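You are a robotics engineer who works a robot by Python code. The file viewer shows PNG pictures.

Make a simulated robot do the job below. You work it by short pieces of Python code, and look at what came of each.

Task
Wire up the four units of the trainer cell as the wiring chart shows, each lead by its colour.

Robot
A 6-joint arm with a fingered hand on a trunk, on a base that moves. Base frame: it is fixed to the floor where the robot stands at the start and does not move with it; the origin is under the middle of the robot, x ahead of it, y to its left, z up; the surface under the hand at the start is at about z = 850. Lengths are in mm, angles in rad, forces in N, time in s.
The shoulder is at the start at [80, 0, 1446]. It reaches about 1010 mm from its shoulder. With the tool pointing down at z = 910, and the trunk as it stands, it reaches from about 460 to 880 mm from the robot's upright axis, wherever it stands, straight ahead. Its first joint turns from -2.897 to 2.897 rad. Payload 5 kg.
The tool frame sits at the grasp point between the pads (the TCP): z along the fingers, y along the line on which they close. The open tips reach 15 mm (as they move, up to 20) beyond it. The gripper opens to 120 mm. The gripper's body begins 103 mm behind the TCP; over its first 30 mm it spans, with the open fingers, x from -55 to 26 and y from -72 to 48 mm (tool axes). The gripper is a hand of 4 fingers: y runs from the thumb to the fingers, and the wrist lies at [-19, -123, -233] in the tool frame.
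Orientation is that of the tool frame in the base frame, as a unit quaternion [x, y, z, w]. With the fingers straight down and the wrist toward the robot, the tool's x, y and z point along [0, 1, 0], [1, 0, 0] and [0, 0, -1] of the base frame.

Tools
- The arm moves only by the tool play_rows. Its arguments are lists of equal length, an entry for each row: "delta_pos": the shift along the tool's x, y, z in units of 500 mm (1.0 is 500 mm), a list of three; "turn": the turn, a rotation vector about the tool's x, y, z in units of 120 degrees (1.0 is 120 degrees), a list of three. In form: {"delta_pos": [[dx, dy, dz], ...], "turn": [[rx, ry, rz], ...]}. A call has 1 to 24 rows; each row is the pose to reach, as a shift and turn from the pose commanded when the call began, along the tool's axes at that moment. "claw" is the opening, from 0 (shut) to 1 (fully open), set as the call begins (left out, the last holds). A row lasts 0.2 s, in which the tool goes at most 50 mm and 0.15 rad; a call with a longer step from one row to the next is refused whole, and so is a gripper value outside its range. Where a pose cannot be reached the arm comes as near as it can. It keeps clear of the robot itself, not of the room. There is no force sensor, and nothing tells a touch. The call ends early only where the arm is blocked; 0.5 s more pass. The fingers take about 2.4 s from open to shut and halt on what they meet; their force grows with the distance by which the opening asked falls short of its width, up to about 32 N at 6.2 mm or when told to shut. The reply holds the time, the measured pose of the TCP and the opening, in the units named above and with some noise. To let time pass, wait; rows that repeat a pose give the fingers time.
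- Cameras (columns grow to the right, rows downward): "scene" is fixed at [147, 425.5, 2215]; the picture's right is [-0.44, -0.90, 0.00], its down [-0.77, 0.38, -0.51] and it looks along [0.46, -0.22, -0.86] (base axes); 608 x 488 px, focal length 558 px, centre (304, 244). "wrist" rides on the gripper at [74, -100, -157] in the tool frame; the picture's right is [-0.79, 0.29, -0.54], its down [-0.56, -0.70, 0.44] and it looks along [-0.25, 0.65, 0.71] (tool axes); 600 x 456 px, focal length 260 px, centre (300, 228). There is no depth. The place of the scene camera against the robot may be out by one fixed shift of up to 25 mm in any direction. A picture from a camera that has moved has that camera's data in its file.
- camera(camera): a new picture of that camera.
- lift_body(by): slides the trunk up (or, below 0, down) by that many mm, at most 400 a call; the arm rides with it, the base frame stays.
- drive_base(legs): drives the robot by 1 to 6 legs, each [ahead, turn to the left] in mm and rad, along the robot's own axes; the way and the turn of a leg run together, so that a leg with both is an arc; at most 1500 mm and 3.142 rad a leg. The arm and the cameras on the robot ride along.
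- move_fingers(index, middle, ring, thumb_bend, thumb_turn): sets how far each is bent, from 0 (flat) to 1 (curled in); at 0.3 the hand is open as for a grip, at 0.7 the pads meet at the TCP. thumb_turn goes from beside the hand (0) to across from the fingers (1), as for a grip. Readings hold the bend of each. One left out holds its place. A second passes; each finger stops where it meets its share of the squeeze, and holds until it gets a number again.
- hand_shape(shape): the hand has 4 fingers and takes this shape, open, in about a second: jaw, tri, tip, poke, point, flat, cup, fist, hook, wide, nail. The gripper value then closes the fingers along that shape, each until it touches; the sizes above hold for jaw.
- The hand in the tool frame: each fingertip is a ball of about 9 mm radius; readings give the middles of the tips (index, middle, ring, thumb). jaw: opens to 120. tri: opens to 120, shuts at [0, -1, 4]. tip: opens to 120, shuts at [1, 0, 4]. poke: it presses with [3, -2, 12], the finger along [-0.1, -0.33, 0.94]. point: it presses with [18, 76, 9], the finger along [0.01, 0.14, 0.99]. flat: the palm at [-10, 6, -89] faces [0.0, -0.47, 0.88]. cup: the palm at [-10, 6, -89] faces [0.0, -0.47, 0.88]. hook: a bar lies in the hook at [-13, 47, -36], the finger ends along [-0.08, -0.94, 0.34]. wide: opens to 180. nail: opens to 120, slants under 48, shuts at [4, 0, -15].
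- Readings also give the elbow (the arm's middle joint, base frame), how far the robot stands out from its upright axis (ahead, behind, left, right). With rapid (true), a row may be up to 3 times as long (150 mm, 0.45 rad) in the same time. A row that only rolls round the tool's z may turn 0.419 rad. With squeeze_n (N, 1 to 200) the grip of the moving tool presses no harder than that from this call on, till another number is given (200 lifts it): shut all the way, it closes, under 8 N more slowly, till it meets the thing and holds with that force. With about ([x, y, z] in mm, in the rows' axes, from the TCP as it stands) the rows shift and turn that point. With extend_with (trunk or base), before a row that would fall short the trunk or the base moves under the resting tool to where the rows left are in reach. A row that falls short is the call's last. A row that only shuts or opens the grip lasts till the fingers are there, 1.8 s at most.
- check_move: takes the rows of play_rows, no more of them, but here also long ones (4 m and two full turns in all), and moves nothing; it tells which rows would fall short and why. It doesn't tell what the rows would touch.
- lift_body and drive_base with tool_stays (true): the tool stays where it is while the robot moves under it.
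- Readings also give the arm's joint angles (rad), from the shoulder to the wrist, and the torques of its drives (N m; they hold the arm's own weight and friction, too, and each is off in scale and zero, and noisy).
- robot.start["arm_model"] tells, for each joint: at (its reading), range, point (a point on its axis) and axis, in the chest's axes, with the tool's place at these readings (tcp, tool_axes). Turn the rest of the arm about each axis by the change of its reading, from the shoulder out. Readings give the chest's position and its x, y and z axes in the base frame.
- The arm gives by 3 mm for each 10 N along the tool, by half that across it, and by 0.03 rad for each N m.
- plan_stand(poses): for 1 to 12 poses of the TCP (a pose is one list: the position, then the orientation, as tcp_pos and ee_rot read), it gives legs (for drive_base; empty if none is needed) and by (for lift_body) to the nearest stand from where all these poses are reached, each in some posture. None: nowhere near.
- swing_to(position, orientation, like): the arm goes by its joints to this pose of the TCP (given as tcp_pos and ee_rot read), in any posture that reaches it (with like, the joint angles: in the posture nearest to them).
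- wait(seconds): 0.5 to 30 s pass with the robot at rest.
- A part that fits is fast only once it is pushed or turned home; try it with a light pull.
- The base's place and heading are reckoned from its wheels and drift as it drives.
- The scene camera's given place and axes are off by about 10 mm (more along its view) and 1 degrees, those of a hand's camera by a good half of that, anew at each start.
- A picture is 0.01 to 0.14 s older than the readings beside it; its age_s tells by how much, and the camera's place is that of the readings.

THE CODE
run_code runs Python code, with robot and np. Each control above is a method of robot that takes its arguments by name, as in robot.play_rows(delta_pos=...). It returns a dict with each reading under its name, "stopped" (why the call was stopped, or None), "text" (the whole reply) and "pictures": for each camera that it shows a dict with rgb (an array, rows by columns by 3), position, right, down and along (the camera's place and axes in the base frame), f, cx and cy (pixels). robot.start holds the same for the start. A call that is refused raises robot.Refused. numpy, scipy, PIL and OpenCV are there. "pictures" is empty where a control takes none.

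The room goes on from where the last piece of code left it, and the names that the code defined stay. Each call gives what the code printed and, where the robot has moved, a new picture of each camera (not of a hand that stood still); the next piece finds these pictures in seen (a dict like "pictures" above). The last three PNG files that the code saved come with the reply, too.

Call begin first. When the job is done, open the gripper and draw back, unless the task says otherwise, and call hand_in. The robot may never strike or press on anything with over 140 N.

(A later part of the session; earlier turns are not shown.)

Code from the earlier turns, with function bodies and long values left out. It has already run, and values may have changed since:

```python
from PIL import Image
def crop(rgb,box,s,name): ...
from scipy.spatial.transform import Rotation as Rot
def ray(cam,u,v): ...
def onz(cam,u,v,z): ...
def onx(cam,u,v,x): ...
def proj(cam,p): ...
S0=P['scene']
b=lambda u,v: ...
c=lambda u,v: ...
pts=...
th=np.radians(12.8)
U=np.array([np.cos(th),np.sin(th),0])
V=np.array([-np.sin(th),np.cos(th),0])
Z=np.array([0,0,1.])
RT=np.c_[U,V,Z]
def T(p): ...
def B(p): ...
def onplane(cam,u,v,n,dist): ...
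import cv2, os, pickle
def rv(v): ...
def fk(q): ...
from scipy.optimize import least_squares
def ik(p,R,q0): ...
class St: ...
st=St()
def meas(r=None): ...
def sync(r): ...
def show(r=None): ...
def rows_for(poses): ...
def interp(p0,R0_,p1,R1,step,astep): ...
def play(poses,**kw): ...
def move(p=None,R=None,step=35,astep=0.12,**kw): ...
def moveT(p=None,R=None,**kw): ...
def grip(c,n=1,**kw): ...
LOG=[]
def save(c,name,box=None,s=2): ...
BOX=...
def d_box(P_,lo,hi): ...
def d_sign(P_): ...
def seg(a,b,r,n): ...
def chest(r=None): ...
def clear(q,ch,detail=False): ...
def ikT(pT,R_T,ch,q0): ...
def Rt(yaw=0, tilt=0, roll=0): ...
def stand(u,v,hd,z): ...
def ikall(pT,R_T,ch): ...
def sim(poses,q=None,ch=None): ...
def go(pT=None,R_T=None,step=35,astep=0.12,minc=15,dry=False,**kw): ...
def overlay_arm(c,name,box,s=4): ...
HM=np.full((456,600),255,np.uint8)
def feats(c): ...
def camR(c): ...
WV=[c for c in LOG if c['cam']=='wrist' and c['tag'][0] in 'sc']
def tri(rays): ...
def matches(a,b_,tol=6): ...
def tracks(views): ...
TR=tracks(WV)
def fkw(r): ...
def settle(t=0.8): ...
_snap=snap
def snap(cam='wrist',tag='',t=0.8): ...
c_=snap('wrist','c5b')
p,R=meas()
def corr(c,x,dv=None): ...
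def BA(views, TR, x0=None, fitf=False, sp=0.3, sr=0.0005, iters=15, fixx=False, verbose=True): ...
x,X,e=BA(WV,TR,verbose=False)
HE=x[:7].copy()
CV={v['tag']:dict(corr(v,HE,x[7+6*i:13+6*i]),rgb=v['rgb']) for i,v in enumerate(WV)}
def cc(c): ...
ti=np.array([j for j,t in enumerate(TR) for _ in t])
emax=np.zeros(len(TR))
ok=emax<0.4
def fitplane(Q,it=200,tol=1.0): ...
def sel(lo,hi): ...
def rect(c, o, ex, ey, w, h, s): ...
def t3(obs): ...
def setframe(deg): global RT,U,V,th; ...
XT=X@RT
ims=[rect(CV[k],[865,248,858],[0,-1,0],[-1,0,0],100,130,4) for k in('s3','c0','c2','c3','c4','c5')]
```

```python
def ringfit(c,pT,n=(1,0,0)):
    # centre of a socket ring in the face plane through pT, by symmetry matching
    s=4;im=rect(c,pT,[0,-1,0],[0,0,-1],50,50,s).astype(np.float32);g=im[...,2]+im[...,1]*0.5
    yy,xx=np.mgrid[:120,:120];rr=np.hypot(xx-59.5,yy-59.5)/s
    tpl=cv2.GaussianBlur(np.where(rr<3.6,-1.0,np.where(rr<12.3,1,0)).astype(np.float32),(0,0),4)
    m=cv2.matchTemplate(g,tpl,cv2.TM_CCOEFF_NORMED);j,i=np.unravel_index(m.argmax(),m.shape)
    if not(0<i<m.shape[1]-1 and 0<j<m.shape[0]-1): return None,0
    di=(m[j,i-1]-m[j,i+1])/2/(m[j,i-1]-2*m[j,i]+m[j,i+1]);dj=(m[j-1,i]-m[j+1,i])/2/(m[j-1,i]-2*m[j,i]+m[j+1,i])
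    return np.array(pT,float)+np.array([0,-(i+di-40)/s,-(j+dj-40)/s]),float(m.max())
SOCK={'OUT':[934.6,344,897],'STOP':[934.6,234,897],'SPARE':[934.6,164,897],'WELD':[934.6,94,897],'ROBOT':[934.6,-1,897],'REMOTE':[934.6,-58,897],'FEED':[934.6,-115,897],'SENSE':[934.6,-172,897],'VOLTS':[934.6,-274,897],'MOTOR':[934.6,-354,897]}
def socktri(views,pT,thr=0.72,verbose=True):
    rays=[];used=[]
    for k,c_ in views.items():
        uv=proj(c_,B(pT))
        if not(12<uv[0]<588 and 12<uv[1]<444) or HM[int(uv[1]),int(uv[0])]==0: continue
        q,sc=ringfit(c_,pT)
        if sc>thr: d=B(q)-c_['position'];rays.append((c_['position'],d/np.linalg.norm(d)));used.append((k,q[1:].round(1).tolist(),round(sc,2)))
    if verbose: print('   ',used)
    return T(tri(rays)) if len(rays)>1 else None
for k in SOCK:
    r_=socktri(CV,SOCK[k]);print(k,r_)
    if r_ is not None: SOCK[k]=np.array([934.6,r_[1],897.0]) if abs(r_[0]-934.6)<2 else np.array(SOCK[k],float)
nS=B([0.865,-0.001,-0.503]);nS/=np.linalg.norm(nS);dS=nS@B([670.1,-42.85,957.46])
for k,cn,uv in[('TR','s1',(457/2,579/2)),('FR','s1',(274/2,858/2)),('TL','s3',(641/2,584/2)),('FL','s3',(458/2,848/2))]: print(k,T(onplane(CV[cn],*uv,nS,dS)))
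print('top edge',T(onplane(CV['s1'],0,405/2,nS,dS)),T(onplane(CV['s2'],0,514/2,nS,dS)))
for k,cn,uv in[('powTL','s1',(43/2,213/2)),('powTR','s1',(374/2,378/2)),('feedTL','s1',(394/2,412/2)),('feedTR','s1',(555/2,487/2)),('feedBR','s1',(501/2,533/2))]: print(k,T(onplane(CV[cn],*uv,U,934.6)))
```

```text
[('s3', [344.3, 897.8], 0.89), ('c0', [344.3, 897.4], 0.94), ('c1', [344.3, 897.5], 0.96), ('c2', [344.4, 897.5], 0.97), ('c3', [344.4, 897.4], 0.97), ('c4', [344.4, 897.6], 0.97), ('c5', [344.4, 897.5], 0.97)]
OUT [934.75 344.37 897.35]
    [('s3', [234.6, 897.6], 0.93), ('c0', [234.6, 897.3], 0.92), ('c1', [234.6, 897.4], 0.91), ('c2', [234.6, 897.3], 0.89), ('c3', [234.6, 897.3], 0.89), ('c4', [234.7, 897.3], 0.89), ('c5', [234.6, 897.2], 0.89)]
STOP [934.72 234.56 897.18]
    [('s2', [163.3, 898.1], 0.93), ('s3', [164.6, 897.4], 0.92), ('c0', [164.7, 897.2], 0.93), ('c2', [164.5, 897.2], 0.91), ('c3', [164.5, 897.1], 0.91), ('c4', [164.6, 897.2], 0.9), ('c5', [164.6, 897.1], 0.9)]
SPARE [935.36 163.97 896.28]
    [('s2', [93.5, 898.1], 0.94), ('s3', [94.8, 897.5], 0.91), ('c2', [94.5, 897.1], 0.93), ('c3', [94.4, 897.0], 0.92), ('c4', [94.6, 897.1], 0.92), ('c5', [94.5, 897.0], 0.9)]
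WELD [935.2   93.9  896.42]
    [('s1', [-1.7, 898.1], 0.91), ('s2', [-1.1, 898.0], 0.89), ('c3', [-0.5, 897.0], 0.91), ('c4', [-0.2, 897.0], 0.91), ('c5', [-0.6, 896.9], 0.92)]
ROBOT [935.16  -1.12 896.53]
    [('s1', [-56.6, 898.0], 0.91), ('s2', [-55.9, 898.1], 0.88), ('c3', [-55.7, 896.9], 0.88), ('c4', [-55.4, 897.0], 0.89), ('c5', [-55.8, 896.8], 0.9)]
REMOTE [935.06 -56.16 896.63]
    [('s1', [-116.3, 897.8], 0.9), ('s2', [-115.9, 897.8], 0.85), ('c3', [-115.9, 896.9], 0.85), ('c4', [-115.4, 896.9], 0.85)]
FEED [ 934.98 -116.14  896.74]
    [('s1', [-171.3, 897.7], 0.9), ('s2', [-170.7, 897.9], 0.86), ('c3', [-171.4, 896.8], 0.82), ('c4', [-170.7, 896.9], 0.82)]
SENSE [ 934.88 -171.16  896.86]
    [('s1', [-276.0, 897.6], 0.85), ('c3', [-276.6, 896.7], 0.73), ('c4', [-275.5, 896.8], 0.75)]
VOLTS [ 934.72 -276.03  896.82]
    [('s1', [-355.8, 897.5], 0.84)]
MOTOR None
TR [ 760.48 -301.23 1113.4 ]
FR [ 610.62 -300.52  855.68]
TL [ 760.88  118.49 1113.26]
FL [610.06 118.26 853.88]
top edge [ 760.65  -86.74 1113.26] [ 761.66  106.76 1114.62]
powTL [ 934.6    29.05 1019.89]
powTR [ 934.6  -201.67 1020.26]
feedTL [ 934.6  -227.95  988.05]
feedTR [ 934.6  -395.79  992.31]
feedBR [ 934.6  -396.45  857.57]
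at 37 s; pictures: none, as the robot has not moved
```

```python
SOCK['MOTOR']=np.array([934.6,-355.8,897])
BOX.update({'stop':([934.6,295,850],[1065,393,957]),'rob':([934.6,55,850],[1140,274,998]),'pow':([934.6,-202,850],[1140,30,1021]),'feed':([934.6,-397,850],[1120,-227,993]),
 'wall':([1168,-3000,0],[1500,3000,3000]),'table':([455,-2200,810],[1168,435,850]),'torch':([570,-725,850],[660,-610,950]),'wood':([720,-785,850],[835,-545,930])})
SIGN={'o':np.array([609.,-91.3,850]),'yaw':0.0}
def d_sign(P_):
    Q=(P_-SIGN['o'])@rv([0,0,SIGN['yaw']])
    e=np.array([152,0,263.5]);L=np.linalg.norm(e);e/=L;n=np.array([-e[2],0,e[0]])
    Q2=np.c_[Q@e,Q[:,1],Q@n]
    return np.minimum(d_box(Q2,[0,-210,-3],[L,210,1]),d_box(Q,[0,-210,0],[192,210,3])) if True else 0
_ds=d_sign
def d_sign(P_):
    Q=(P_-SIGN['o'])@rv([0,0,SIGN['yaw']])
    return np.minimum(_ds(P_),d_box(Q,[120,-150,0],[160,150,225]))
HAND={'cam':np.vstack([seg([77,-107,-165],[30,-100,-180],(22,14),4)]),
 'palm':np.vstack([seg([x,22,-108],[x,-50,-150],22,5) for x in(7,-15,-38)]+[seg([-19,-55,-143],[-19,-123,-233],40,6)]),
 'thumb':seg([6,-50,-110],[3,-48,-55],(22,20),4),
 'thumb2':seg([3,-48,-55],[0,-30,-18],(14,12),3),
 'fing':np.vstack([seg([x,35,-100],[x*0.6,48,-50],13,3) for x in(15,-12,-38)]+[seg([x,48,-50],[x*0.3,28,-18],12,3) for x in(8,)])}
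def clear(q,ch,detail=False,only=None):
    c0,Rc=ch;p,R,ps=fk(q)
    parts={'upper':seg(ps[1],ps[3],62,8),'fore':seg(ps[3],ps[5],42,18),'wrist':np.r_[ps[5],50][None]}
    for k,h in HAND.items(): parts[k]=np.c_[h[:,:3]@R.T+p,h[:,3]]
    out=[]
    for k,s in parts.items():
        W=(s[:,:3]@Rc.T+c0)@RT
        if only is None:
            for n,(lo,hi) in BOX.items(): out.append(((d_box(W,lo,hi)-s[:,3]).min(),k,n))
        out.append(((d_sign(W)-s[:,3]).min(),k,'sign'))
    out.sort()
    return [(round(float(a)),b_,c_) for a,b_,c_ in out[:3]] if detail else (round(float(out[0][0])),)+out[0][1:]
def evalstand(v,bu,bv,tilt,roll,z=1555):
    ch=stand(bu,bv,0,z);q=[0,0.6,0,0.7,-0.5,-1,1.7];o=[]
    for u in(912,878):
        q,e=ikT([u,v,897],Rt(0,tilt,roll),ch,q)
        if e>1 or q[3]<0.25: return None
        o.append((clear(q,ch,only=1),round(q[3],2)))
    return min(o[0][0],o[1][0]),o[0][1],clear(q,ch)
for name in('ROBOT','FEED','SENSE','VOLTS'):
    v=SOCK[name][1];print(name)
    for dv in(-350,-200,0,200,350):
        res=[]
        for roll in(-20,0,15,28,45,60):
            Rr=Rt(0,5,roll);w=np.array([912,v,897])+Rr@np.array([-19,-123,-233]);h=np.sqrt(740**2-(1555-w[2])**2)+80
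            bv=v+dv
            if h<abs(bv-w[1]): continue
            bu=w[0]-np.sqrt(h*h-(bv-w[1])**2)
            r_=evalstand(v,bu,bv,5,roll)
            if r_ and bu<330: res.append((r_[0],roll,round(bu),round(bv),r_[1]))
        print('  ',sorted(res,reverse=True)[:2])
```

```text
ROBOT
   [((27, 'fore', 'sign'), 28, 261, -351, np.float64(0.32)), ((15, 'fore', 'sign'), 45, 232, -351, np.float64(0.44))]
   [((22, 'fore', 'sign'), 28, 197, -201, np.float64(0.5)), ((18, 'fore', 'sign'), 15, 222, -201, np.float64(0.46))]
   [((19, 'fore', 'sign'), 28, 168, -1, np.float64(0.55)), ((14, 'fore', 'sign'), 15, 175, -1, np.float64(0.55))]
   [((33, 'fore', 'sign'), -20, 233, 199, np.float64(0.55)), ((22, 'fore', 'sign'), 28, 197, 199, np.float64(0.5))]
   [((38, 'palm', 'sign'), -20, 252, 349, np.float64(0.52)), ((27, 'fore', 'sign'), 28, 261, 349, np.float64(0.31))]
FEED
   [((27, 'fore', 'sign'), 28, 261, -466, np.float64(0.32)), ((15, 'fore', 'sign'), 45, 232, -466, np.float64(0.44))]
   [((22, 'fore', 'sign'), 28, 197, -316, np.float64(0.5)), ((18, 'fore', 'sign'), 15, 222, -316, np.float64(0.46))]
   [((19, 'fore', 'sign'), 28, 168, -116, np.float64(0.55)), ((14, 'fore', 'sign'), 15, 175, -116, np.float64(0.55))]
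   [((22, 'fore', 'sign'), 28, 197, 84, np.float64(0.5)), ((15, 'fore', 'sign'), 45, 232, 84, np.float64(0.44))]
   [((27, 'fore', 'sign'), 28, 261, 234, np.float64(0.31)), ((19, 'fore', 'sign'), 15, 236, 234, np.float64(0.42))]
SENSE
   [((27, 'fore', 'sign'), 28, 261, -521, np.float64(0.32)), ((15, 'fore', 'sign'), 45, 232, -521, np.float64(0.44))]
   [((22, 'fore', 'sign'), 28, 197, -371, np.float64(0.5)), ((18, 'fore', 'sign'), 15, 222, -371, np.float64(0.46))]
   [((19, 'fore', 'sign'), 28, 168, -171, np.float64(0.55)), ((14, 'fore', 'sign'), 15, 175, -171, np.float64(0.55))]
   [((22, 'fore', 'sign'), 28, 197, 29, np.float64(0.5)), ((15, 'fore', 'sign'), 45, 232, 29, np.float64(0.44))]
   [((27, 'fore', 'sign'), 28, 261, 179, np.float64(0.31)), ((19, 'fore', 'sign'), 15, 236, 179, np.float64(0.42))]
VOLTS
   [((56, 'fing', 'sign'), 60, 229, -626, np.float64(0.49)), ((47, 'wrist', 'sign'), 45, 232, -626, np.float64(0.44))]
   [((56, 'fing', 'sign'), 60, 198, -476, np.float64(0.55)), ((40, 'fore', 'sign'), 45, 187, -476, np.float64(0.54))]
   [((55, 'fore', 'sign'), 60, 209, -276, np.float64(0.53)), ((25, 'fore', 'sign'), 45, 180, -276, np.float64(0.55))]
   [((27, 'fore', 'sign'), 60, 285, -76, np.float64(0.32)), ((22, 'fore', 'sign'), 28, 197, -76, np.float64(0.5))]
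   [((27, 'fore', 'sign'), 28, 261, 74, np.float64(0.31)), ((19, 'fore', 'sign'), 15, 236, 74, np.float64(0.42))]
at 37 s; pictures: none, as the robot has not moved
```

```python
print(st.r['stands out'],st.r['trunk travel left (down, up)'])
obs=[(SOCK['OUT'],b(252,910)),(SOCK['STOP'],b(398,810)),(SOCK['SPARE'],b(487,750)),(SOCK['WELD'],b(573,690)),(SOCK['ROBOT'],b(686,612)),(SOCK['REMOTE'],b(752,568)),(SOCK['FEED'],b(818,523)),(SOCK['SENSE'],b(880,481)),(SOCK['VOLTS'],b(992,405)),(SOCK['MOTOR'],b(1075,348)),
([760.7,118.5,1113.3],b(676,736)),([760.5,-301.2,1113.3],b(1226,352)),([610,118.3,853],(150+460/3,200+491/3)),([610.5,-300.8,853],(150+818/3,200+210/3)),([801,122,853],(150+323/3,200+332/3))]
def fS(x): 
    c_=corr(S0,np.r_[x,0]);return np.r_[np.concatenate([proj(c_,B(p))-uv for p,uv in obs])/0.4,x[:3]/20,x[3:]/0.02]
sS=least_squares(fS,np.zeros(6));HS=np.r_[sS.x,0];print(HS[:3],HS[3:]*1e3,np.abs(sS.fun[:-6]*0.4).max())
SC=corr(S0,HS)
for k,v in pts.items():
    if k[:3] in('blu','red','gre','yel','tab'): print(k,T(onz(SC,*v,858 if k[:3]!='tab' else 850)))
print('leg',T(onz(SC,490,308,0)),'seam',T(onz(SC,430,68,850)),T(onz(SC,505,123,850)))
s=snap('scene',t=0);save(s,'a.png',(360,420,560,488),5);save(S0,'b.png',(440,200,608,340),5)
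for z in(150,250,350): print(z,[onz(SC,*p,z)[:2] for p in [(386,487),(400,472),(425,460),(470,460),(500,472),(520,487)]])
```

```text
[699.0, 296.0, 524.0, 338.0] [-825.0, 15.0]
[-17.74   5.63  13.  ] [ 7.36  0.04 18.11  0.  ] 1.192277892671143
blue1 [864.33 264.06 858.  ]
blue2 [867.51 222.31 858.  ]
red1 [585.31 280.8  858.  ]
red2 [546.74 292.07 858.  ]
green1 [ 538.91 -187.27  858.  ]
green2 [ 497.84 -188.61  858.  ]
yel1 [1072.84 -529.29  858.  ]
yel2 [1032.74 -526.64  858.  ]
table edge [467.79 332.47 850.  ]
table edge2 [ 448.58 -632.77  850.  ]
tableL [834.79 427.16 850.  ]
tableL2 [550.51 433.5  850.  ]
tableback [1157.05  427.88  850.  ]
tableback2 [1154.86 -893.04  850.  ]
leg [ 525.26 -834.23    0.  ] seam [1154.86 -893.04  850.  ] [ 821.07 -894.27  850.  ]
150 [array([275.93,  88.38]), array([294.87,  20.72]), array([288.56, -77.25]), array([ 217.51, -215.98]), array([ 138.68, -284.39]), array([  69.41, -315.27])]
250 [array([270.1 , 105.56]), array([288.11,  41.19]), array([282.11, -52.  ]), array([ 214.53, -183.96]), array([ 139.54, -249.04]), array([  73.65, -278.41])]
350 [array([264.27, 122.73]), array([281.36,  61.67]), array([275.67, -26.75]), array([ 211.55, -151.94]), array([ 140.41, -213.69]), array([  77.89, -241.55])]
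at 37 s; pictures: a.png, b.png
```

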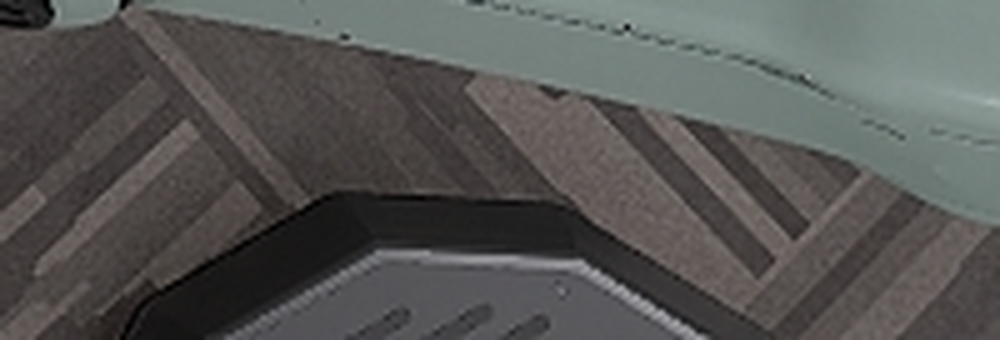

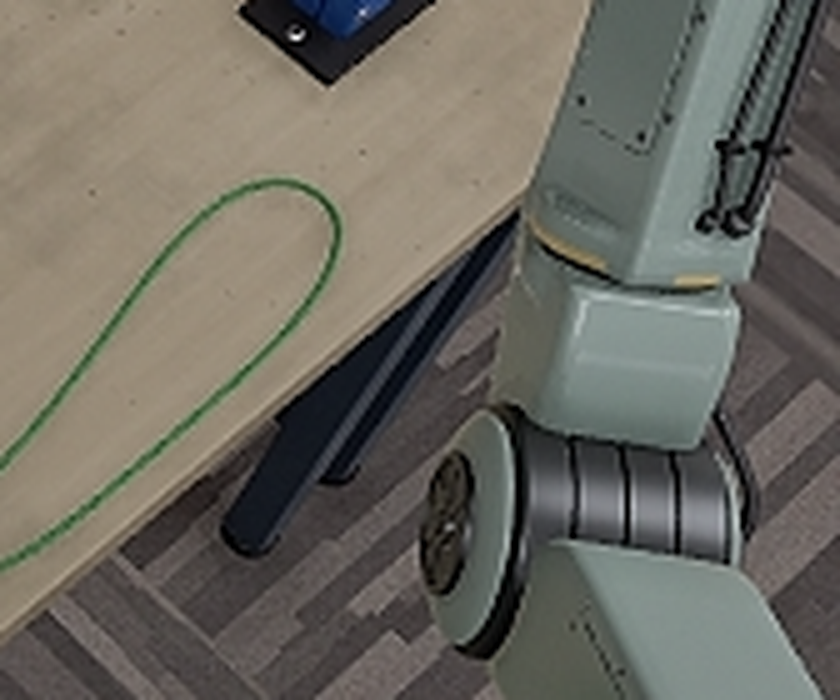

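```python
RT0=RT.copy();OFF=np.zeros(3)
def T(p): return RT.T@(np.array(p,float)-OFF)
def B(p): return RT@np.array(p,float)+OFF
def xf(c,R_,o):
    return dict(position=R_.T@(c['position']-o),right=R_.T@c['right'],down=R_.T@c['down'],along=R_.T@c['along'],f=c['f'],cx=c['cx'],cy=c['cy'])
SCT=xf(SC,RT0,np.zeros(3))
def cT(c):
    if c['cam']=='scene': return dict(SCT,rgb=c['rgb'])
    return dict(xf(corr(c,HE),RT,OFF),rgb=c['rgb'])
CVT={k:dict(xf(v,RT0,np.zeros(3)),rgb=v['rgb']) for k,v in CV.items()}
def rect(c,o,ex,ey,w,h,s):
    gx,gy=np.meshgrid((np.arange(int(w*s))+.5)/s-w/2,(np.arange(int(h*s))+.5)/s-h/2)
    Pw=np.array(o)+gx[...,None]*np.array(ex)+gy[...,None]*np.array(ey)-c['position']
    z=Pw@c['along'];u=c['cx']+c['f']*(Pw@c['right'])/z-.5;v=c['cy']+c['f']*(Pw@c['down'])/z-.5
    return cv2.remap(c['rgb'],u.astype(np.float32),v.astype(np.float32),cv2.INTER_CUBIC)
for k,v in {'OUT':344.4,'STOP':234.6,'SPARE':164.6,'WELD':94.5,'ROBOT':-0.5,'REMOTE':-55.6,'FEED':-115.7,'SENSE':-170.8,'VOLTS':-275.8,'MOTOR':-355.8}.items(): SOCK[k]=np.array([934.6,v,897.1])
def clear(q,ch,detail=False,only=None):
    c0,Rc=ch;p,R,ps=fk(q)
    parts={'upper':seg(ps[1],ps[3],62,8),'fore':seg(ps[3],ps[5],42,18),'wrist':np.r_[ps[5],50][None]}
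    for k,h in HAND.items(): parts[k]=np.c_[h[:,:3]@R.T+p,h[:,3]]
    out=[]
    for k,s in parts.items():
        W=(s[:,:3]@Rc.T+c0-OFF)@RT
        if only is None:
            for n,(lo,hi) in BOX.items(): out.append(((d_box(W,lo,hi)-s[:,3]).min(),k,n))
        out.append(((d_sign(W)-s[:,3]).min(),k,'sign'))
    out.sort()
    return [(round(float(a)),b_,c_) for a,b_,c_ in out[:3]] if detail else (round(float(out[0][0])),)+out[0][1:]
def poseT(r=None):
    p,R=meas(r);return T(p),RT.T@R
def baseT():
    x_,y_,h_=st.r['robot x, y, heading'];return T([x_,y_,0])[:2],np.degrees(h_-th)
def show(r=None):
    r=r or st.r;p,R=poseT(r)
    print('t',r['clock'],r['stopped'],'tcp',p,'err',p-T(st.p),'rot err mrad',(Rot.from_matrix(R@(RT.T@st.R).T).as_rotvec()*1e3).round(),'w',r['grip_width'],'q',np.array(r['joint angles']),'base',*baseT(),'cz',r['chest position'][2])
def resync(t=0.6): sync(settle(t))
def localize(shots,names=None,thr=0.8,apply=True):
    global OFF
    for it in range(2):
        ob=[]
        for c_ in shots:
            ct=cT(c_)
            for k in (names or SOCK):
                uv=proj(ct,SOCK[k]);dd=SOCK[k]-ct['position']
                if dd@ct['along']<50 or not(15<uv[0]<585 and 15<uv[1]<441) or HM[int(uv[1]),int(uv[0])]==0 or np.linalg.norm(dd)>520 or dd[0]/np.linalg.norm(dd)<0.2: continue
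                q,sc=ringfit(ct,SOCK[k])
                if sc>thr: ob.append((k,corr(c_,HE),proj(ct,q)))
        piv=np.mean([SOCK[k] for k,_,_ in ob],0);pb=B(piv)
        def f(x): return np.r_[np.concatenate([proj(c_,rv([0,0,th+x[3]])@(SOCK[k]-piv)+pb+x[:3])-uv for k,c_,uv in ob])/0.3,x[:2]/10,x[2]/1,x[3]/0.01]
        s=least_squares(f,np.zeros(4),loss='soft_l1')
        print('loc n',len(ob),sorted({k for k,_,_ in ob}),'shift',s.x[:3],'deg',np.degrees(s.x[3]).round(2),'rms px',np.sqrt(np.mean((s.fun[:-4]*.3)**2)).round(2))
        if not apply: return
        setframe(np.degrees(th+s.x[3]));OFF=pb+s.x[:3]-RT@piv
resync()
go([740,280,1150],Rt(40,0,10));go([740,200,1250],Rt(70,0,0));go([720,-230,1250],Rt(70,0,0));resync();show()
r=robot.drive_base(legs=[[0,np.radians(47)],[226,0],[0,np.radians(-35)]]);print(r['text']);resync();show()
```

```text
t 45.2 None tcp [ 718.9  -232.98 1248.7 ] err [0. 0. 0.] rot err mrad [0. 0. 0.] w 31.1 q [ 0.14  0.7   0.    1.68  0.01 -1.74  0.  ] base [-0.8  -2.28] -12.085408440973834 cz 1544.8
clock: 51.7
tcp_pos: [901.6, 267.0, 1247.9]
ee_rot: [0.676, 0.737, -0.001, -0.001]
grip_width: 31.1
shape: tri
bend: [0.6, 0.6, 0.95, 0.59, 1.0]
fingertips: [[11.2, 24.2, 5.1], [-11.8, 24.1, 4.1], [-32.4, -8.2, -64.6], [-0.4, -24.8, 3.7]]
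joint angles: [0.143, 0.709, 0.0, 1.679, 0.005, -1.745, -0.002]
joint torques: [-1.07, 26.85, -0.29, 8.54, -0.24, 1.83, 0.1]
elbow: [522.2, 215.5, 1263.8]
trunk travel left (down, up): [-824.0, 16.0]
robot x, y, heading: [149.9, 173.8, 0.225]
stands out: [823.0, 296.0, 338.0, 338.0]
chest position: [150.2, 174.4, 1545.7]
chest axes: [[0.9751, 0.2216, -0.0002], [-0.2216, 0.9751, -0.0004], [0.0001, 0.0004, 1.0]]
t 52.3 None tcp [ 937.75   70.83 1247.9 ] err [0. 0. 0.] rot err mrad [0. 0. 0.] w 31.1 q [ 0.14  0.71  0.    1.68  0.01 -1.75 -0.  ] base [183.24 138.2 ] 0.806141949469688 cz 1545.7
at 52 s; pictures: scene, wrist
```

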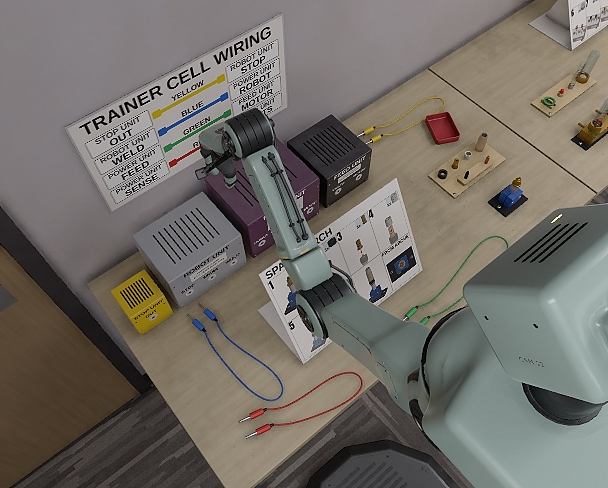

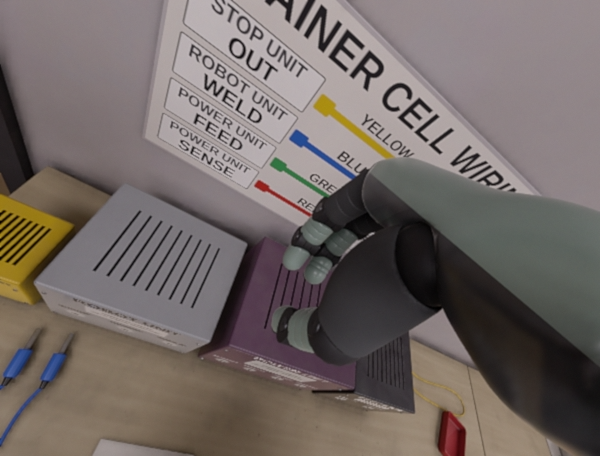

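```python
def colmask(rgb,col):
    f=rgb.astype(np.float32)+4;r_,g_,b_=f[...,0],f[...,1],f[...,2]
    if col=='blue': return np.clip(((b_-r_)/(b_+r_)+0.14)/0.6,0,1)
    if col=='red': return np.clip(((r_-g_)/(r_+g_)-0.08)/0.45,0,1)
    if col=='green': return np.clip(((g_-r_)/(g_+r_)+0.06)/0.42,0,1)
    if col=='yellow': return np.clip(((g_-b_)/(g_+b_)-0.14)/0.5,0,1)
def projN(c,Pn):
    q=Pn-c['position'];z=q@c['along'];return np.c_[c['cx']+c['f']*(q@c['right'])/z,c['cy']+c['f']*(q@c['down'])/z]
def barrel_pts(L,W,H,cr):
    a=np.radians([0,45,90]);o=[]
    for sy in(1,-1):
        for sz in(1,-1):
            for t in a:
                y_=sy*(W/2-cr+cr*np.cos(t));z_=sz*(H/2-cr+cr*np.sin(t))
                o+=[[0,y_,z_],[-L+2,y_,z_],[-L,y_*.8,z_*.8]]
    return np.array(o)
from scipy.spatial import ConvexHull
def sdist(uv,G):
    h=ConvexHull(uv).equations;return (G@h[:,:2].T+h[:,2]).max(1)
def fitbarrel(views,col,front,yaw,dims=(36,14.5,14.5,3),free=False,z=None):
    data=[]
    for c_ in views:
        Pn=barrel_pts(*dims)@rv([0,0,np.radians(yaw)]).T+front;uv=projN(c_,Pn)
        lo=np.floor(uv.min(0)-6).astype(int);hi=np.ceil(uv.max(0)+6).astype(int)
        if lo.min()<0 or hi[0]>=c_['rgb'].shape[1] or hi[1]>=c_['rgb'].shape[0]: continue
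        gx,gy=np.meshgrid(np.arange(lo[0],hi[0]),np.arange(lo[1],hi[1]));G=np.c_[gx.ravel(),gy.ravel()]
        keep=sdist(uv,G+.5)<5;G=G[keep]
        rgb=c_['rgb'][G[:,1],G[:,0]].astype(float)
        ch={'blue':rgb[:,2]-rgb[:,0],'red':rgb[:,0]-rgb[:,1],'green':rgb[:,1]-rgb[:,0],'yellow':rgb[:,1]-rgb[:,2]}[col]
        lo_,hi_=np.percentile(ch,10),np.percentile(ch,82);data.append((c_,G+.5,np.clip((ch-lo_)/(hi_-lo_),0,1)))
    def unpack(x): return (np.r_[x[:2],x[2] if z is None else z],x[3],(x[4:8] if free else dims))
    def f(x):
        fr,yw,dm=unpack(x);Pn=barrel_pts(*dm)@rv([0,0,np.radians(yw)]).T+fr
        return np.concatenate([1/(1+np.exp(sdist(projN(c_,Pn),G)/0.5))-m for c_,G,m in data])
    s=least_squares(f,np.r_[front,yaw,dims] if free else np.r_[front,yaw],loss='soft_l1',f_scale=0.3,diff_step=None)
    return unpack(s.x)
for fr in([881.7,265.5,858],[887.3,226.3,858]):
    print(fitbarrel([CVT[k] for k in('c0','c2','c3','c4','c5')],'blue',fr,6,free=True))
robot.hand_shape(shape='tip');grip(0.22);resync()
go([880,260,1200],Rt(45,0,0));go([790,250,1000],Rt(35,15,0));a=snap('wrist','l1');resync()
go([800,230,960],Rt(10,20,0));a2=snap('wrist','l2');show()
localize([a,a2]);show()
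save(a,'a.png');save(a2,'b.png')
```

```text
(array([879.11, 265.61, 856.1 ]), np.float64(7.852659184560331), array([32.4 , 14.8 , 15.23,  5.91]))
(array([884.75, 226.14, 855.97]), np.float64(7.691335128568879), array([33.09, 14.9 , 14.5 ,  5.65]))
t 63.3 None tcp [801.88 231.27 960.8 ] err [1.88 1.27 0.8 ] rot err mrad [1. 1. 3.] w 26.5 q [-0.43  0.21  0.    1.53 -0.71 -1.59  1.88] base [183.24 138.2 ] 0.806141949469688 cz 1546.0
loc n 10 ['OUT', 'REMOTE', 'ROBOT', 'SPARE', 'STOP', 'WELD'] shift [-2.27  5.22 -0.04] deg 0.13 rms px 0.66
loc n 10 ['OUT', 'REMOTE', 'ROBOT', 'SPARE', 'STOP', 'WELD'] shift [ 0.    0.   -0.01] deg 0.0 rms px 0.66
t 63.3 None tcp [803.14 225.98 960.85] err [1.88 1.26 0.8 ] rot err mrad [1. 1. 3.] w 26.5 q [-0.43  0.21  0.    1.53 -0.71 -1.59  1.88] base [184.29 134.32] 0.6760015217492733 cz 1546.0
at 63 s; pictures: scene, wrist, a.png, b.png
```

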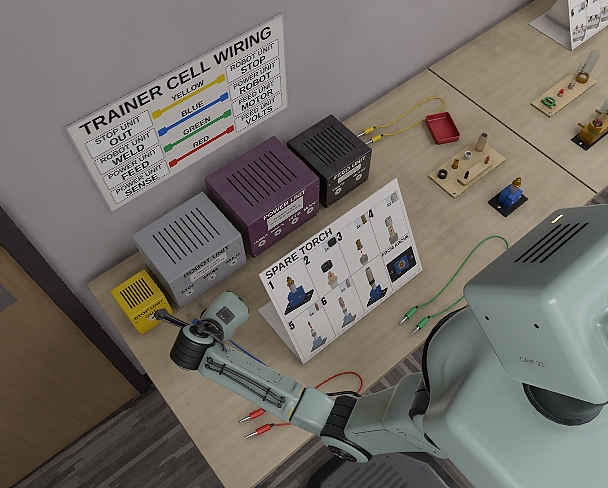

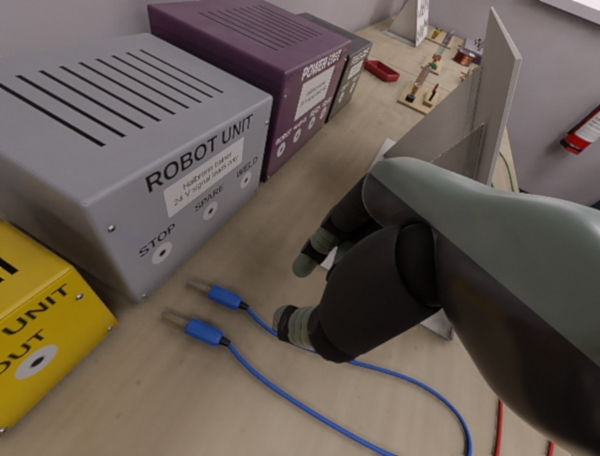

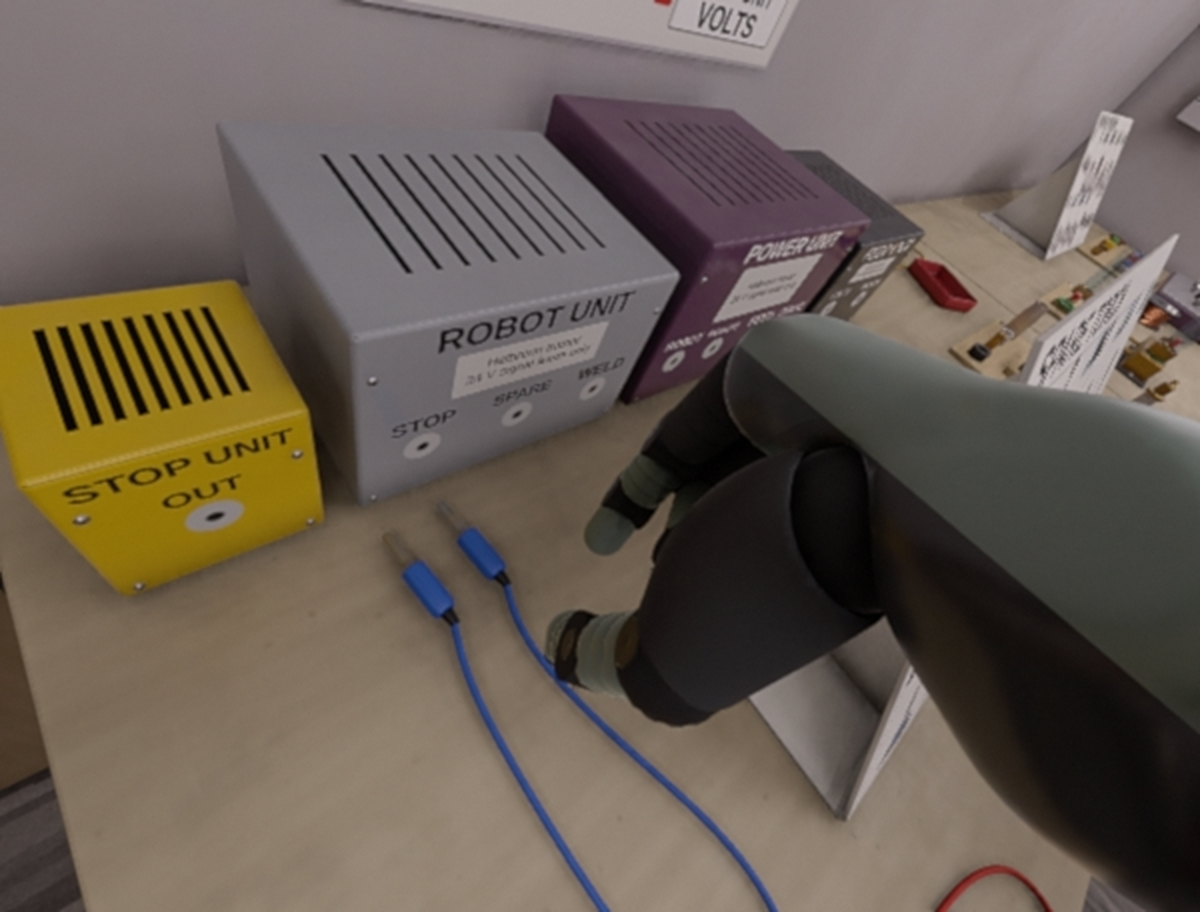

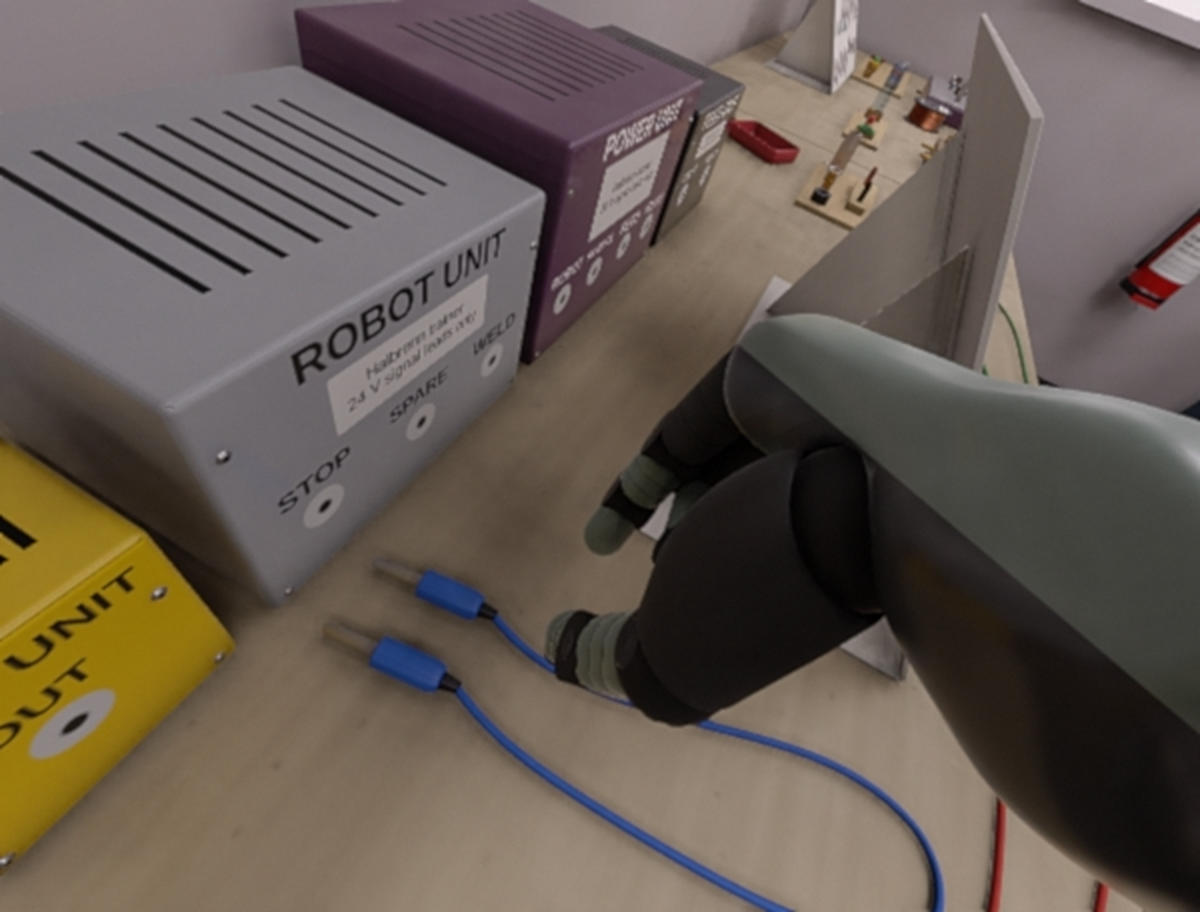

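```python
def ringres(c_,names=None):
    ct=cT(c_);o=[]
    for k in (names or SOCK):
        uv=proj(ct,SOCK[k]);dd=SOCK[k]-ct['position']
        if dd@ct['along']<50 or not(15<uv[0]<585 and 15<uv[1]<441) or HM[int(uv[1]),int(uv[0])]==0: continue
        q,sc=ringfit(ct,SOCK[k])
        if sc>0.7: o.append((k,(q-SOCK[k])[1:].round(1).tolist(),(proj(ct,q)-uv).round(1).tolist(),round(sc,2)))
    return o
l1,l2=a,a2
for c_ in(l1,l2): print(ringres(c_))
# bundle the new views with the old ones
V2=WV+[dict(v,**{k:(RT0@cT0[k]) for k in('position','right','down','along')}) for v in(l1,l2) for cT0 in[xf(v,RT,OFF)]]
TR2=tracks(V2);x2,X2,e2=BA(V2,TR2,sp=0.6,sr=0.001);print(x2[7:].reshape(-1,6)*[1,1,1,1e3,1e3,1e3])
for fr in([881.7,265.5,858],[887.3,226.3,858]):
    print(fitbarrel([CVT[k] for k in('c0','c2','c3','c4','c5')]+[cT(l1),cT(l2)],'blue',fr,6,free=True))
ims=[rect(c_,[870,248,857],[0,-1,0],[-1,0,0],80,110,6) for c_ in(cT(l1),cT(l2))]
Image.fromarray(np.hstack(ims)).save('a.png')
```

```text
[('OUT', [1.5, -0.3], [-1.7, 0.7], 0.96), ('STOP', [1.7, -0.1], [-1.3, 0.5], 0.91), ('SPARE', [1.9, 0.0], [-1.1, 0.4], 0.93), ('WELD', [2.3, 0.2], [-1.1, 0.3], 0.93)]
[('OUT', [-0.3, 0.5], [0.1, -0.6], 0.97), ('STOP', [-0.1, 0.3], [0.1, -0.3], 0.9), ('SPARE', [-0.2, 0.3], [0.1, -0.3], 0.91), ('WELD', [-0.2, 0.3], [0.1, -0.2], 0.93), ('ROBOT', [-0.1, 0.2], [0.0, -0.1], 0.87), ('REMOTE', [-0.4, 0.2], [0.1, -0.2], 0.82), ('FEED', [-0.5, 0.3], [0.2, -0.2], 0.77), ('SENSE', [-0.1, 0.2], [0.1, -0.1], 0.73)]
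med 0.088 inl 0.9 t [ 0.32 -3.01  2.56] r mrad [7.07 7.52 0.61] f% -0.0 sd [0.66 0.58 1.73] [0.94 0.77 1.24 0.  ]
[[ 0.38  0.05 -0.31 -0.31  0.36  0.17]
 [-0.37  0.22  0.68 -0.37 -0.91  0.31]
 [-0.33 -0.44 -0.21  0.    0.25 -0.1 ]
 [ 0.01  0.84  0.02  1.08  0.5  -0.07]
 [-0.14  0.36 -0.46 -0.51 -0.09  0.96]
 [ 0.02 -0.3   0.01 -0.33 -0.52 -0.03]
 [-0.07 -0.51 -0.3   0.03  0.33 -0.2 ]
 [ 0.17  0.32 -0.1  -0.93  0.17  0.09]
 [ 0.37  0.62  0.1   0.03  0.16  0.  ]
 [ 0.2  -1.3   0.59  0.74  0.12 -1.5 ]
 [-0.25  0.15 -0.02  0.81 -0.07  0.28]]
(array([879.39, 265.62, 855.98]), np.float64(7.727226913862109), array([32.97, 14.62, 14.33,  5.24]))
(array([884.72, 226.28, 856.28]), np.float64(7.536364765504944), array([33.39,  5.91,  6.91, -3.92]))
at 63 s; pictures: a.png
```

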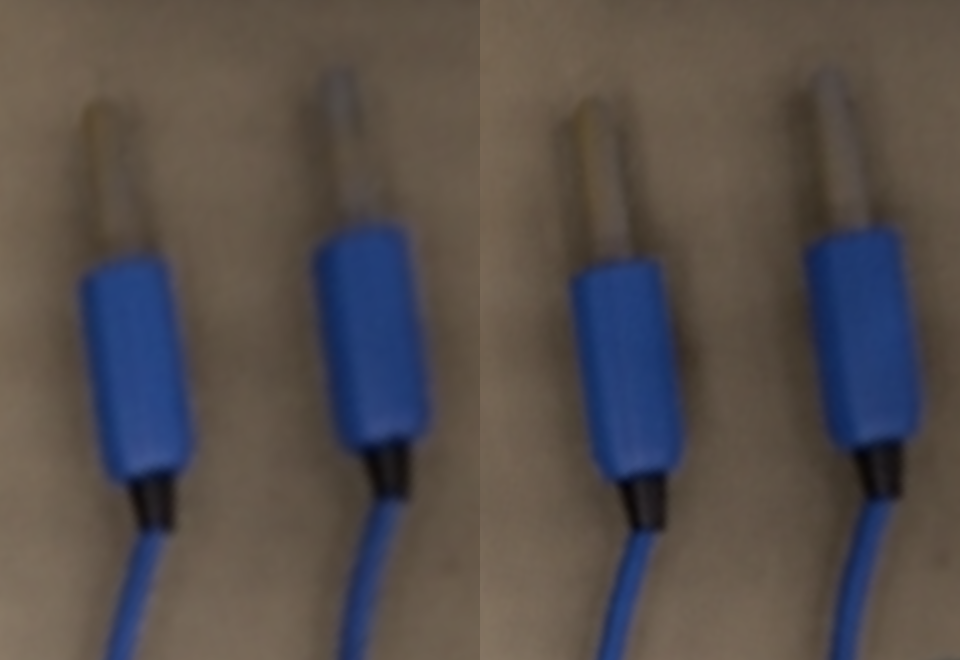

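```python
def rr(c_): 
    o=ringres(c_,['OUT','STOP','SPARE','WELD']);return np.mean([x_[1] for x_ in o],0)
resync()
for dv in(30,-30,30,-30):
    go([800,230+dv,960],Rt(10,20,0));go([800,230,960],Rt(10,20,0))
    o=[]
    for t in(0,0.5,1.0,1.5):
        c_=snap('wrist','bl',t);o.append((rr(c_),poseT()[0][1].round(1),cT(c_)['position'][1].round(1)))
    print(dv,*o)
save(LOG[-1],'a.png',(150,265,260,355),10)
```

```text
30 (array([ 0.05, -1.1 ]), np.float64(229.4), np.float64(327.7)) (array([-0.  , -1.12]), np.float64(229.3), np.float64(327.7)) (array([-0.23, -1.1 ]), np.float64(229.3), np.float64(327.8)) (array([-0.3 , -1.08]), np.float64(229.4), np.float64(327.9))
-30 (array([ 0.05, -0.25]), np.float64(228.8), np.float64(327.6)) (array([ 0.23, -0.15]), np.float64(228.9), np.float64(327.6)) (array([ 0.4, -0.2]), np.float64(228.9), np.float64(327.6)) (array([ 0.47, -0.1 ]), np.float64(228.7), np.float64(327.5))
30 (array([-0.1 , -1.35]), np.float64(229.3), np.float64(327.7)) (array([-0.23, -1.47]), np.float64(229.0), np.float64(327.4)) (array([-0.38, -1.5 ]), np.float64(228.9), np.float64(327.2)) (array([-0.28, -1.55]), np.float64(228.9), np.float64(327.3))
-30 (array([0.02, 1.3 ]), np.float64(229.2), np.float64(326.6)) (array([ 0.22, -0.05]), np.float64(229.7), np.float64(327.1)) (array([0.45, 0.05]), np.float64(229.7), np.float64(327.1)) (array([0.53, 0.1 ]), np.float64(229.6), np.float64(327.0))
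at 83 s; pictures: scene, wrist, a.png
```

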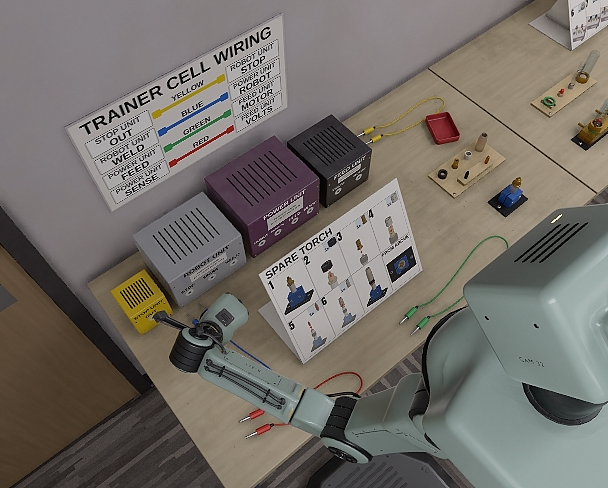

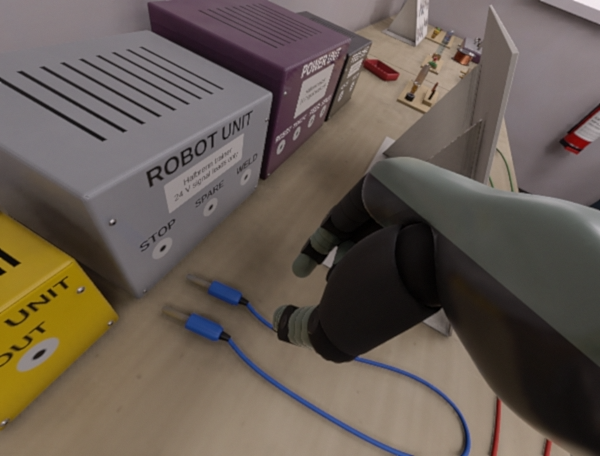

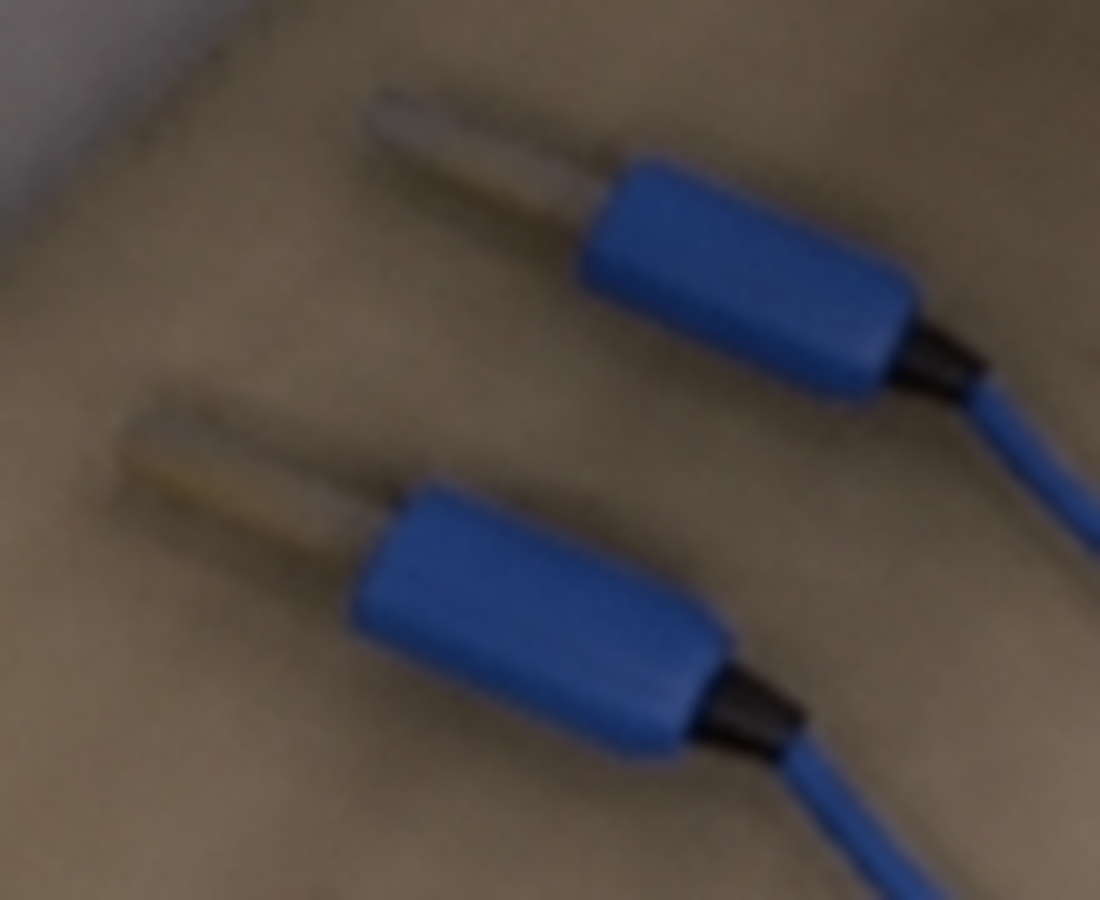

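```python
for cl in(0.22,0.16,0.11,0.05,0.22):
    grip(cl);r=settle(0.5);print(cl,r['grip_width'],r['fingertips'][0],r['fingertips'][3],r['bend'])
def precise(pT,R_T,tol=0.4,n=3,**kw):
    go(pT,R_T,**kw)
    for i in range(n):
        settle(0.6);p,R=poseT();e=np.array(pT)-p;w=Rot.from_matrix(R_T@R.T).as_rotvec()
        if np.linalg.norm(e)<tol and np.linalg.norm(w)<0.006: break
        play([(st.p+RT@e,RT@rv(w)@RT.T@st.R)])
    else: settle(0.6)
PIN=np.array([0.3,-0.5,4.0])
def pinchpose(front,yaw,tilt,back=20,h=10,roll=0):
    R=Rt(yaw,tilt,roll);d=rv([0,0,np.radians(yaw)])@[1,0,0]
    pp=np.r_[np.array(front[:2])-d[:2]*back,850+h];return pp-R@PIN,R
resync()
pg,Rg=pinchpose([879.4,265.6],7.7,20)
precise(pg+[0,0,30],Rg);show()
a=snap('wrist','pre',0);ct=cT(a);print(ringres(a))
print(fitbarrel([ct],'blue',[879.4,265.6,856.3],7.7,dims=(33,14.7,14.2,5.3),z=856.3))
def tipsT(r=None):
    r=r or st.r;p,R=poseT(r);return np.array(r['fingertips'])@R.T+p
print(tipsT())
im=np.array(Image.fromarray(a['rgb']).crop((180,190,380,380)).resize((1000,950),Image.LANCZOS))
for t_ in tipsT()[[0,3]]:
    uv=(proj(ct,t_)-[180,190])*5;cv2.circle(im,tuple(int(k) for k in uv),int(5*9.5*260/((t_-ct['position'])@ct['along'])),(255,0,0),1)
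Image.fromarray(im).save('a.png')
```

```text
0.22 26.6 [-0.2, 22.5, 4.9] [0.2, -23.2, 4.5] [0.61, 0.93, 0.95, 0.61, 1.0]
0.16 20.7 [1.8, 18.5, 6.1] [-0.5, -19.8, 2.6] [0.63, 0.93, 0.95, 0.63, 1.0]
0.11 14.9 [2.6, 16.3, 5.0] [0.3, -16.7, 2.9] [0.65, 0.93, 0.95, 0.66, 1.0]
0.05 4.7 [2.5, 11.9, 4.9] [-0.1, -12.8, 4.4] [0.66, 0.93, 0.95, 0.69, 1.0]
0.22 23.5 [0.9, 22.2, 5.1] [0.8, -23.2, 4.2] [0.6, 0.93, 0.95, 0.62, 1.0]
t 95.6 None tcp [856.89 262.55 893.45] err [-0.26  0.57  1.69] rot err mrad [ 8. -0. -9.] w 23.5 q [-0.45  0.43  0.    1.01 -0.73 -1.4   2.13] base [184.29 134.32] 0.6760015217492733 cz 1545.4
[('OUT', [0.5, 1.3], [-1.4, 0.1], 0.97), ('STOP', [0.5, 1.1], [-0.3, -0.5], 0.88), ('SPARE', [0.4, 1.0], [-0.0, -0.6], 0.91), ('WELD', [0.3, 1.0], [0.1, -0.6], 0.89), ('ROBOT', [0.3, 0.9], [0.1, -0.5], 0.75)]
(array([879.  , 268.74, 856.3 ]), np.float64(40.507467747809756), (33, 14.7, 14.2, 5.3))
[[862.38 240.89 888.93]
 [826.81 262.39 941.77]
 [803.12 263.27 942.84]
 [856.   285.84 889.83]]
at 96 s; pictures: scene, wrist, a.png
```

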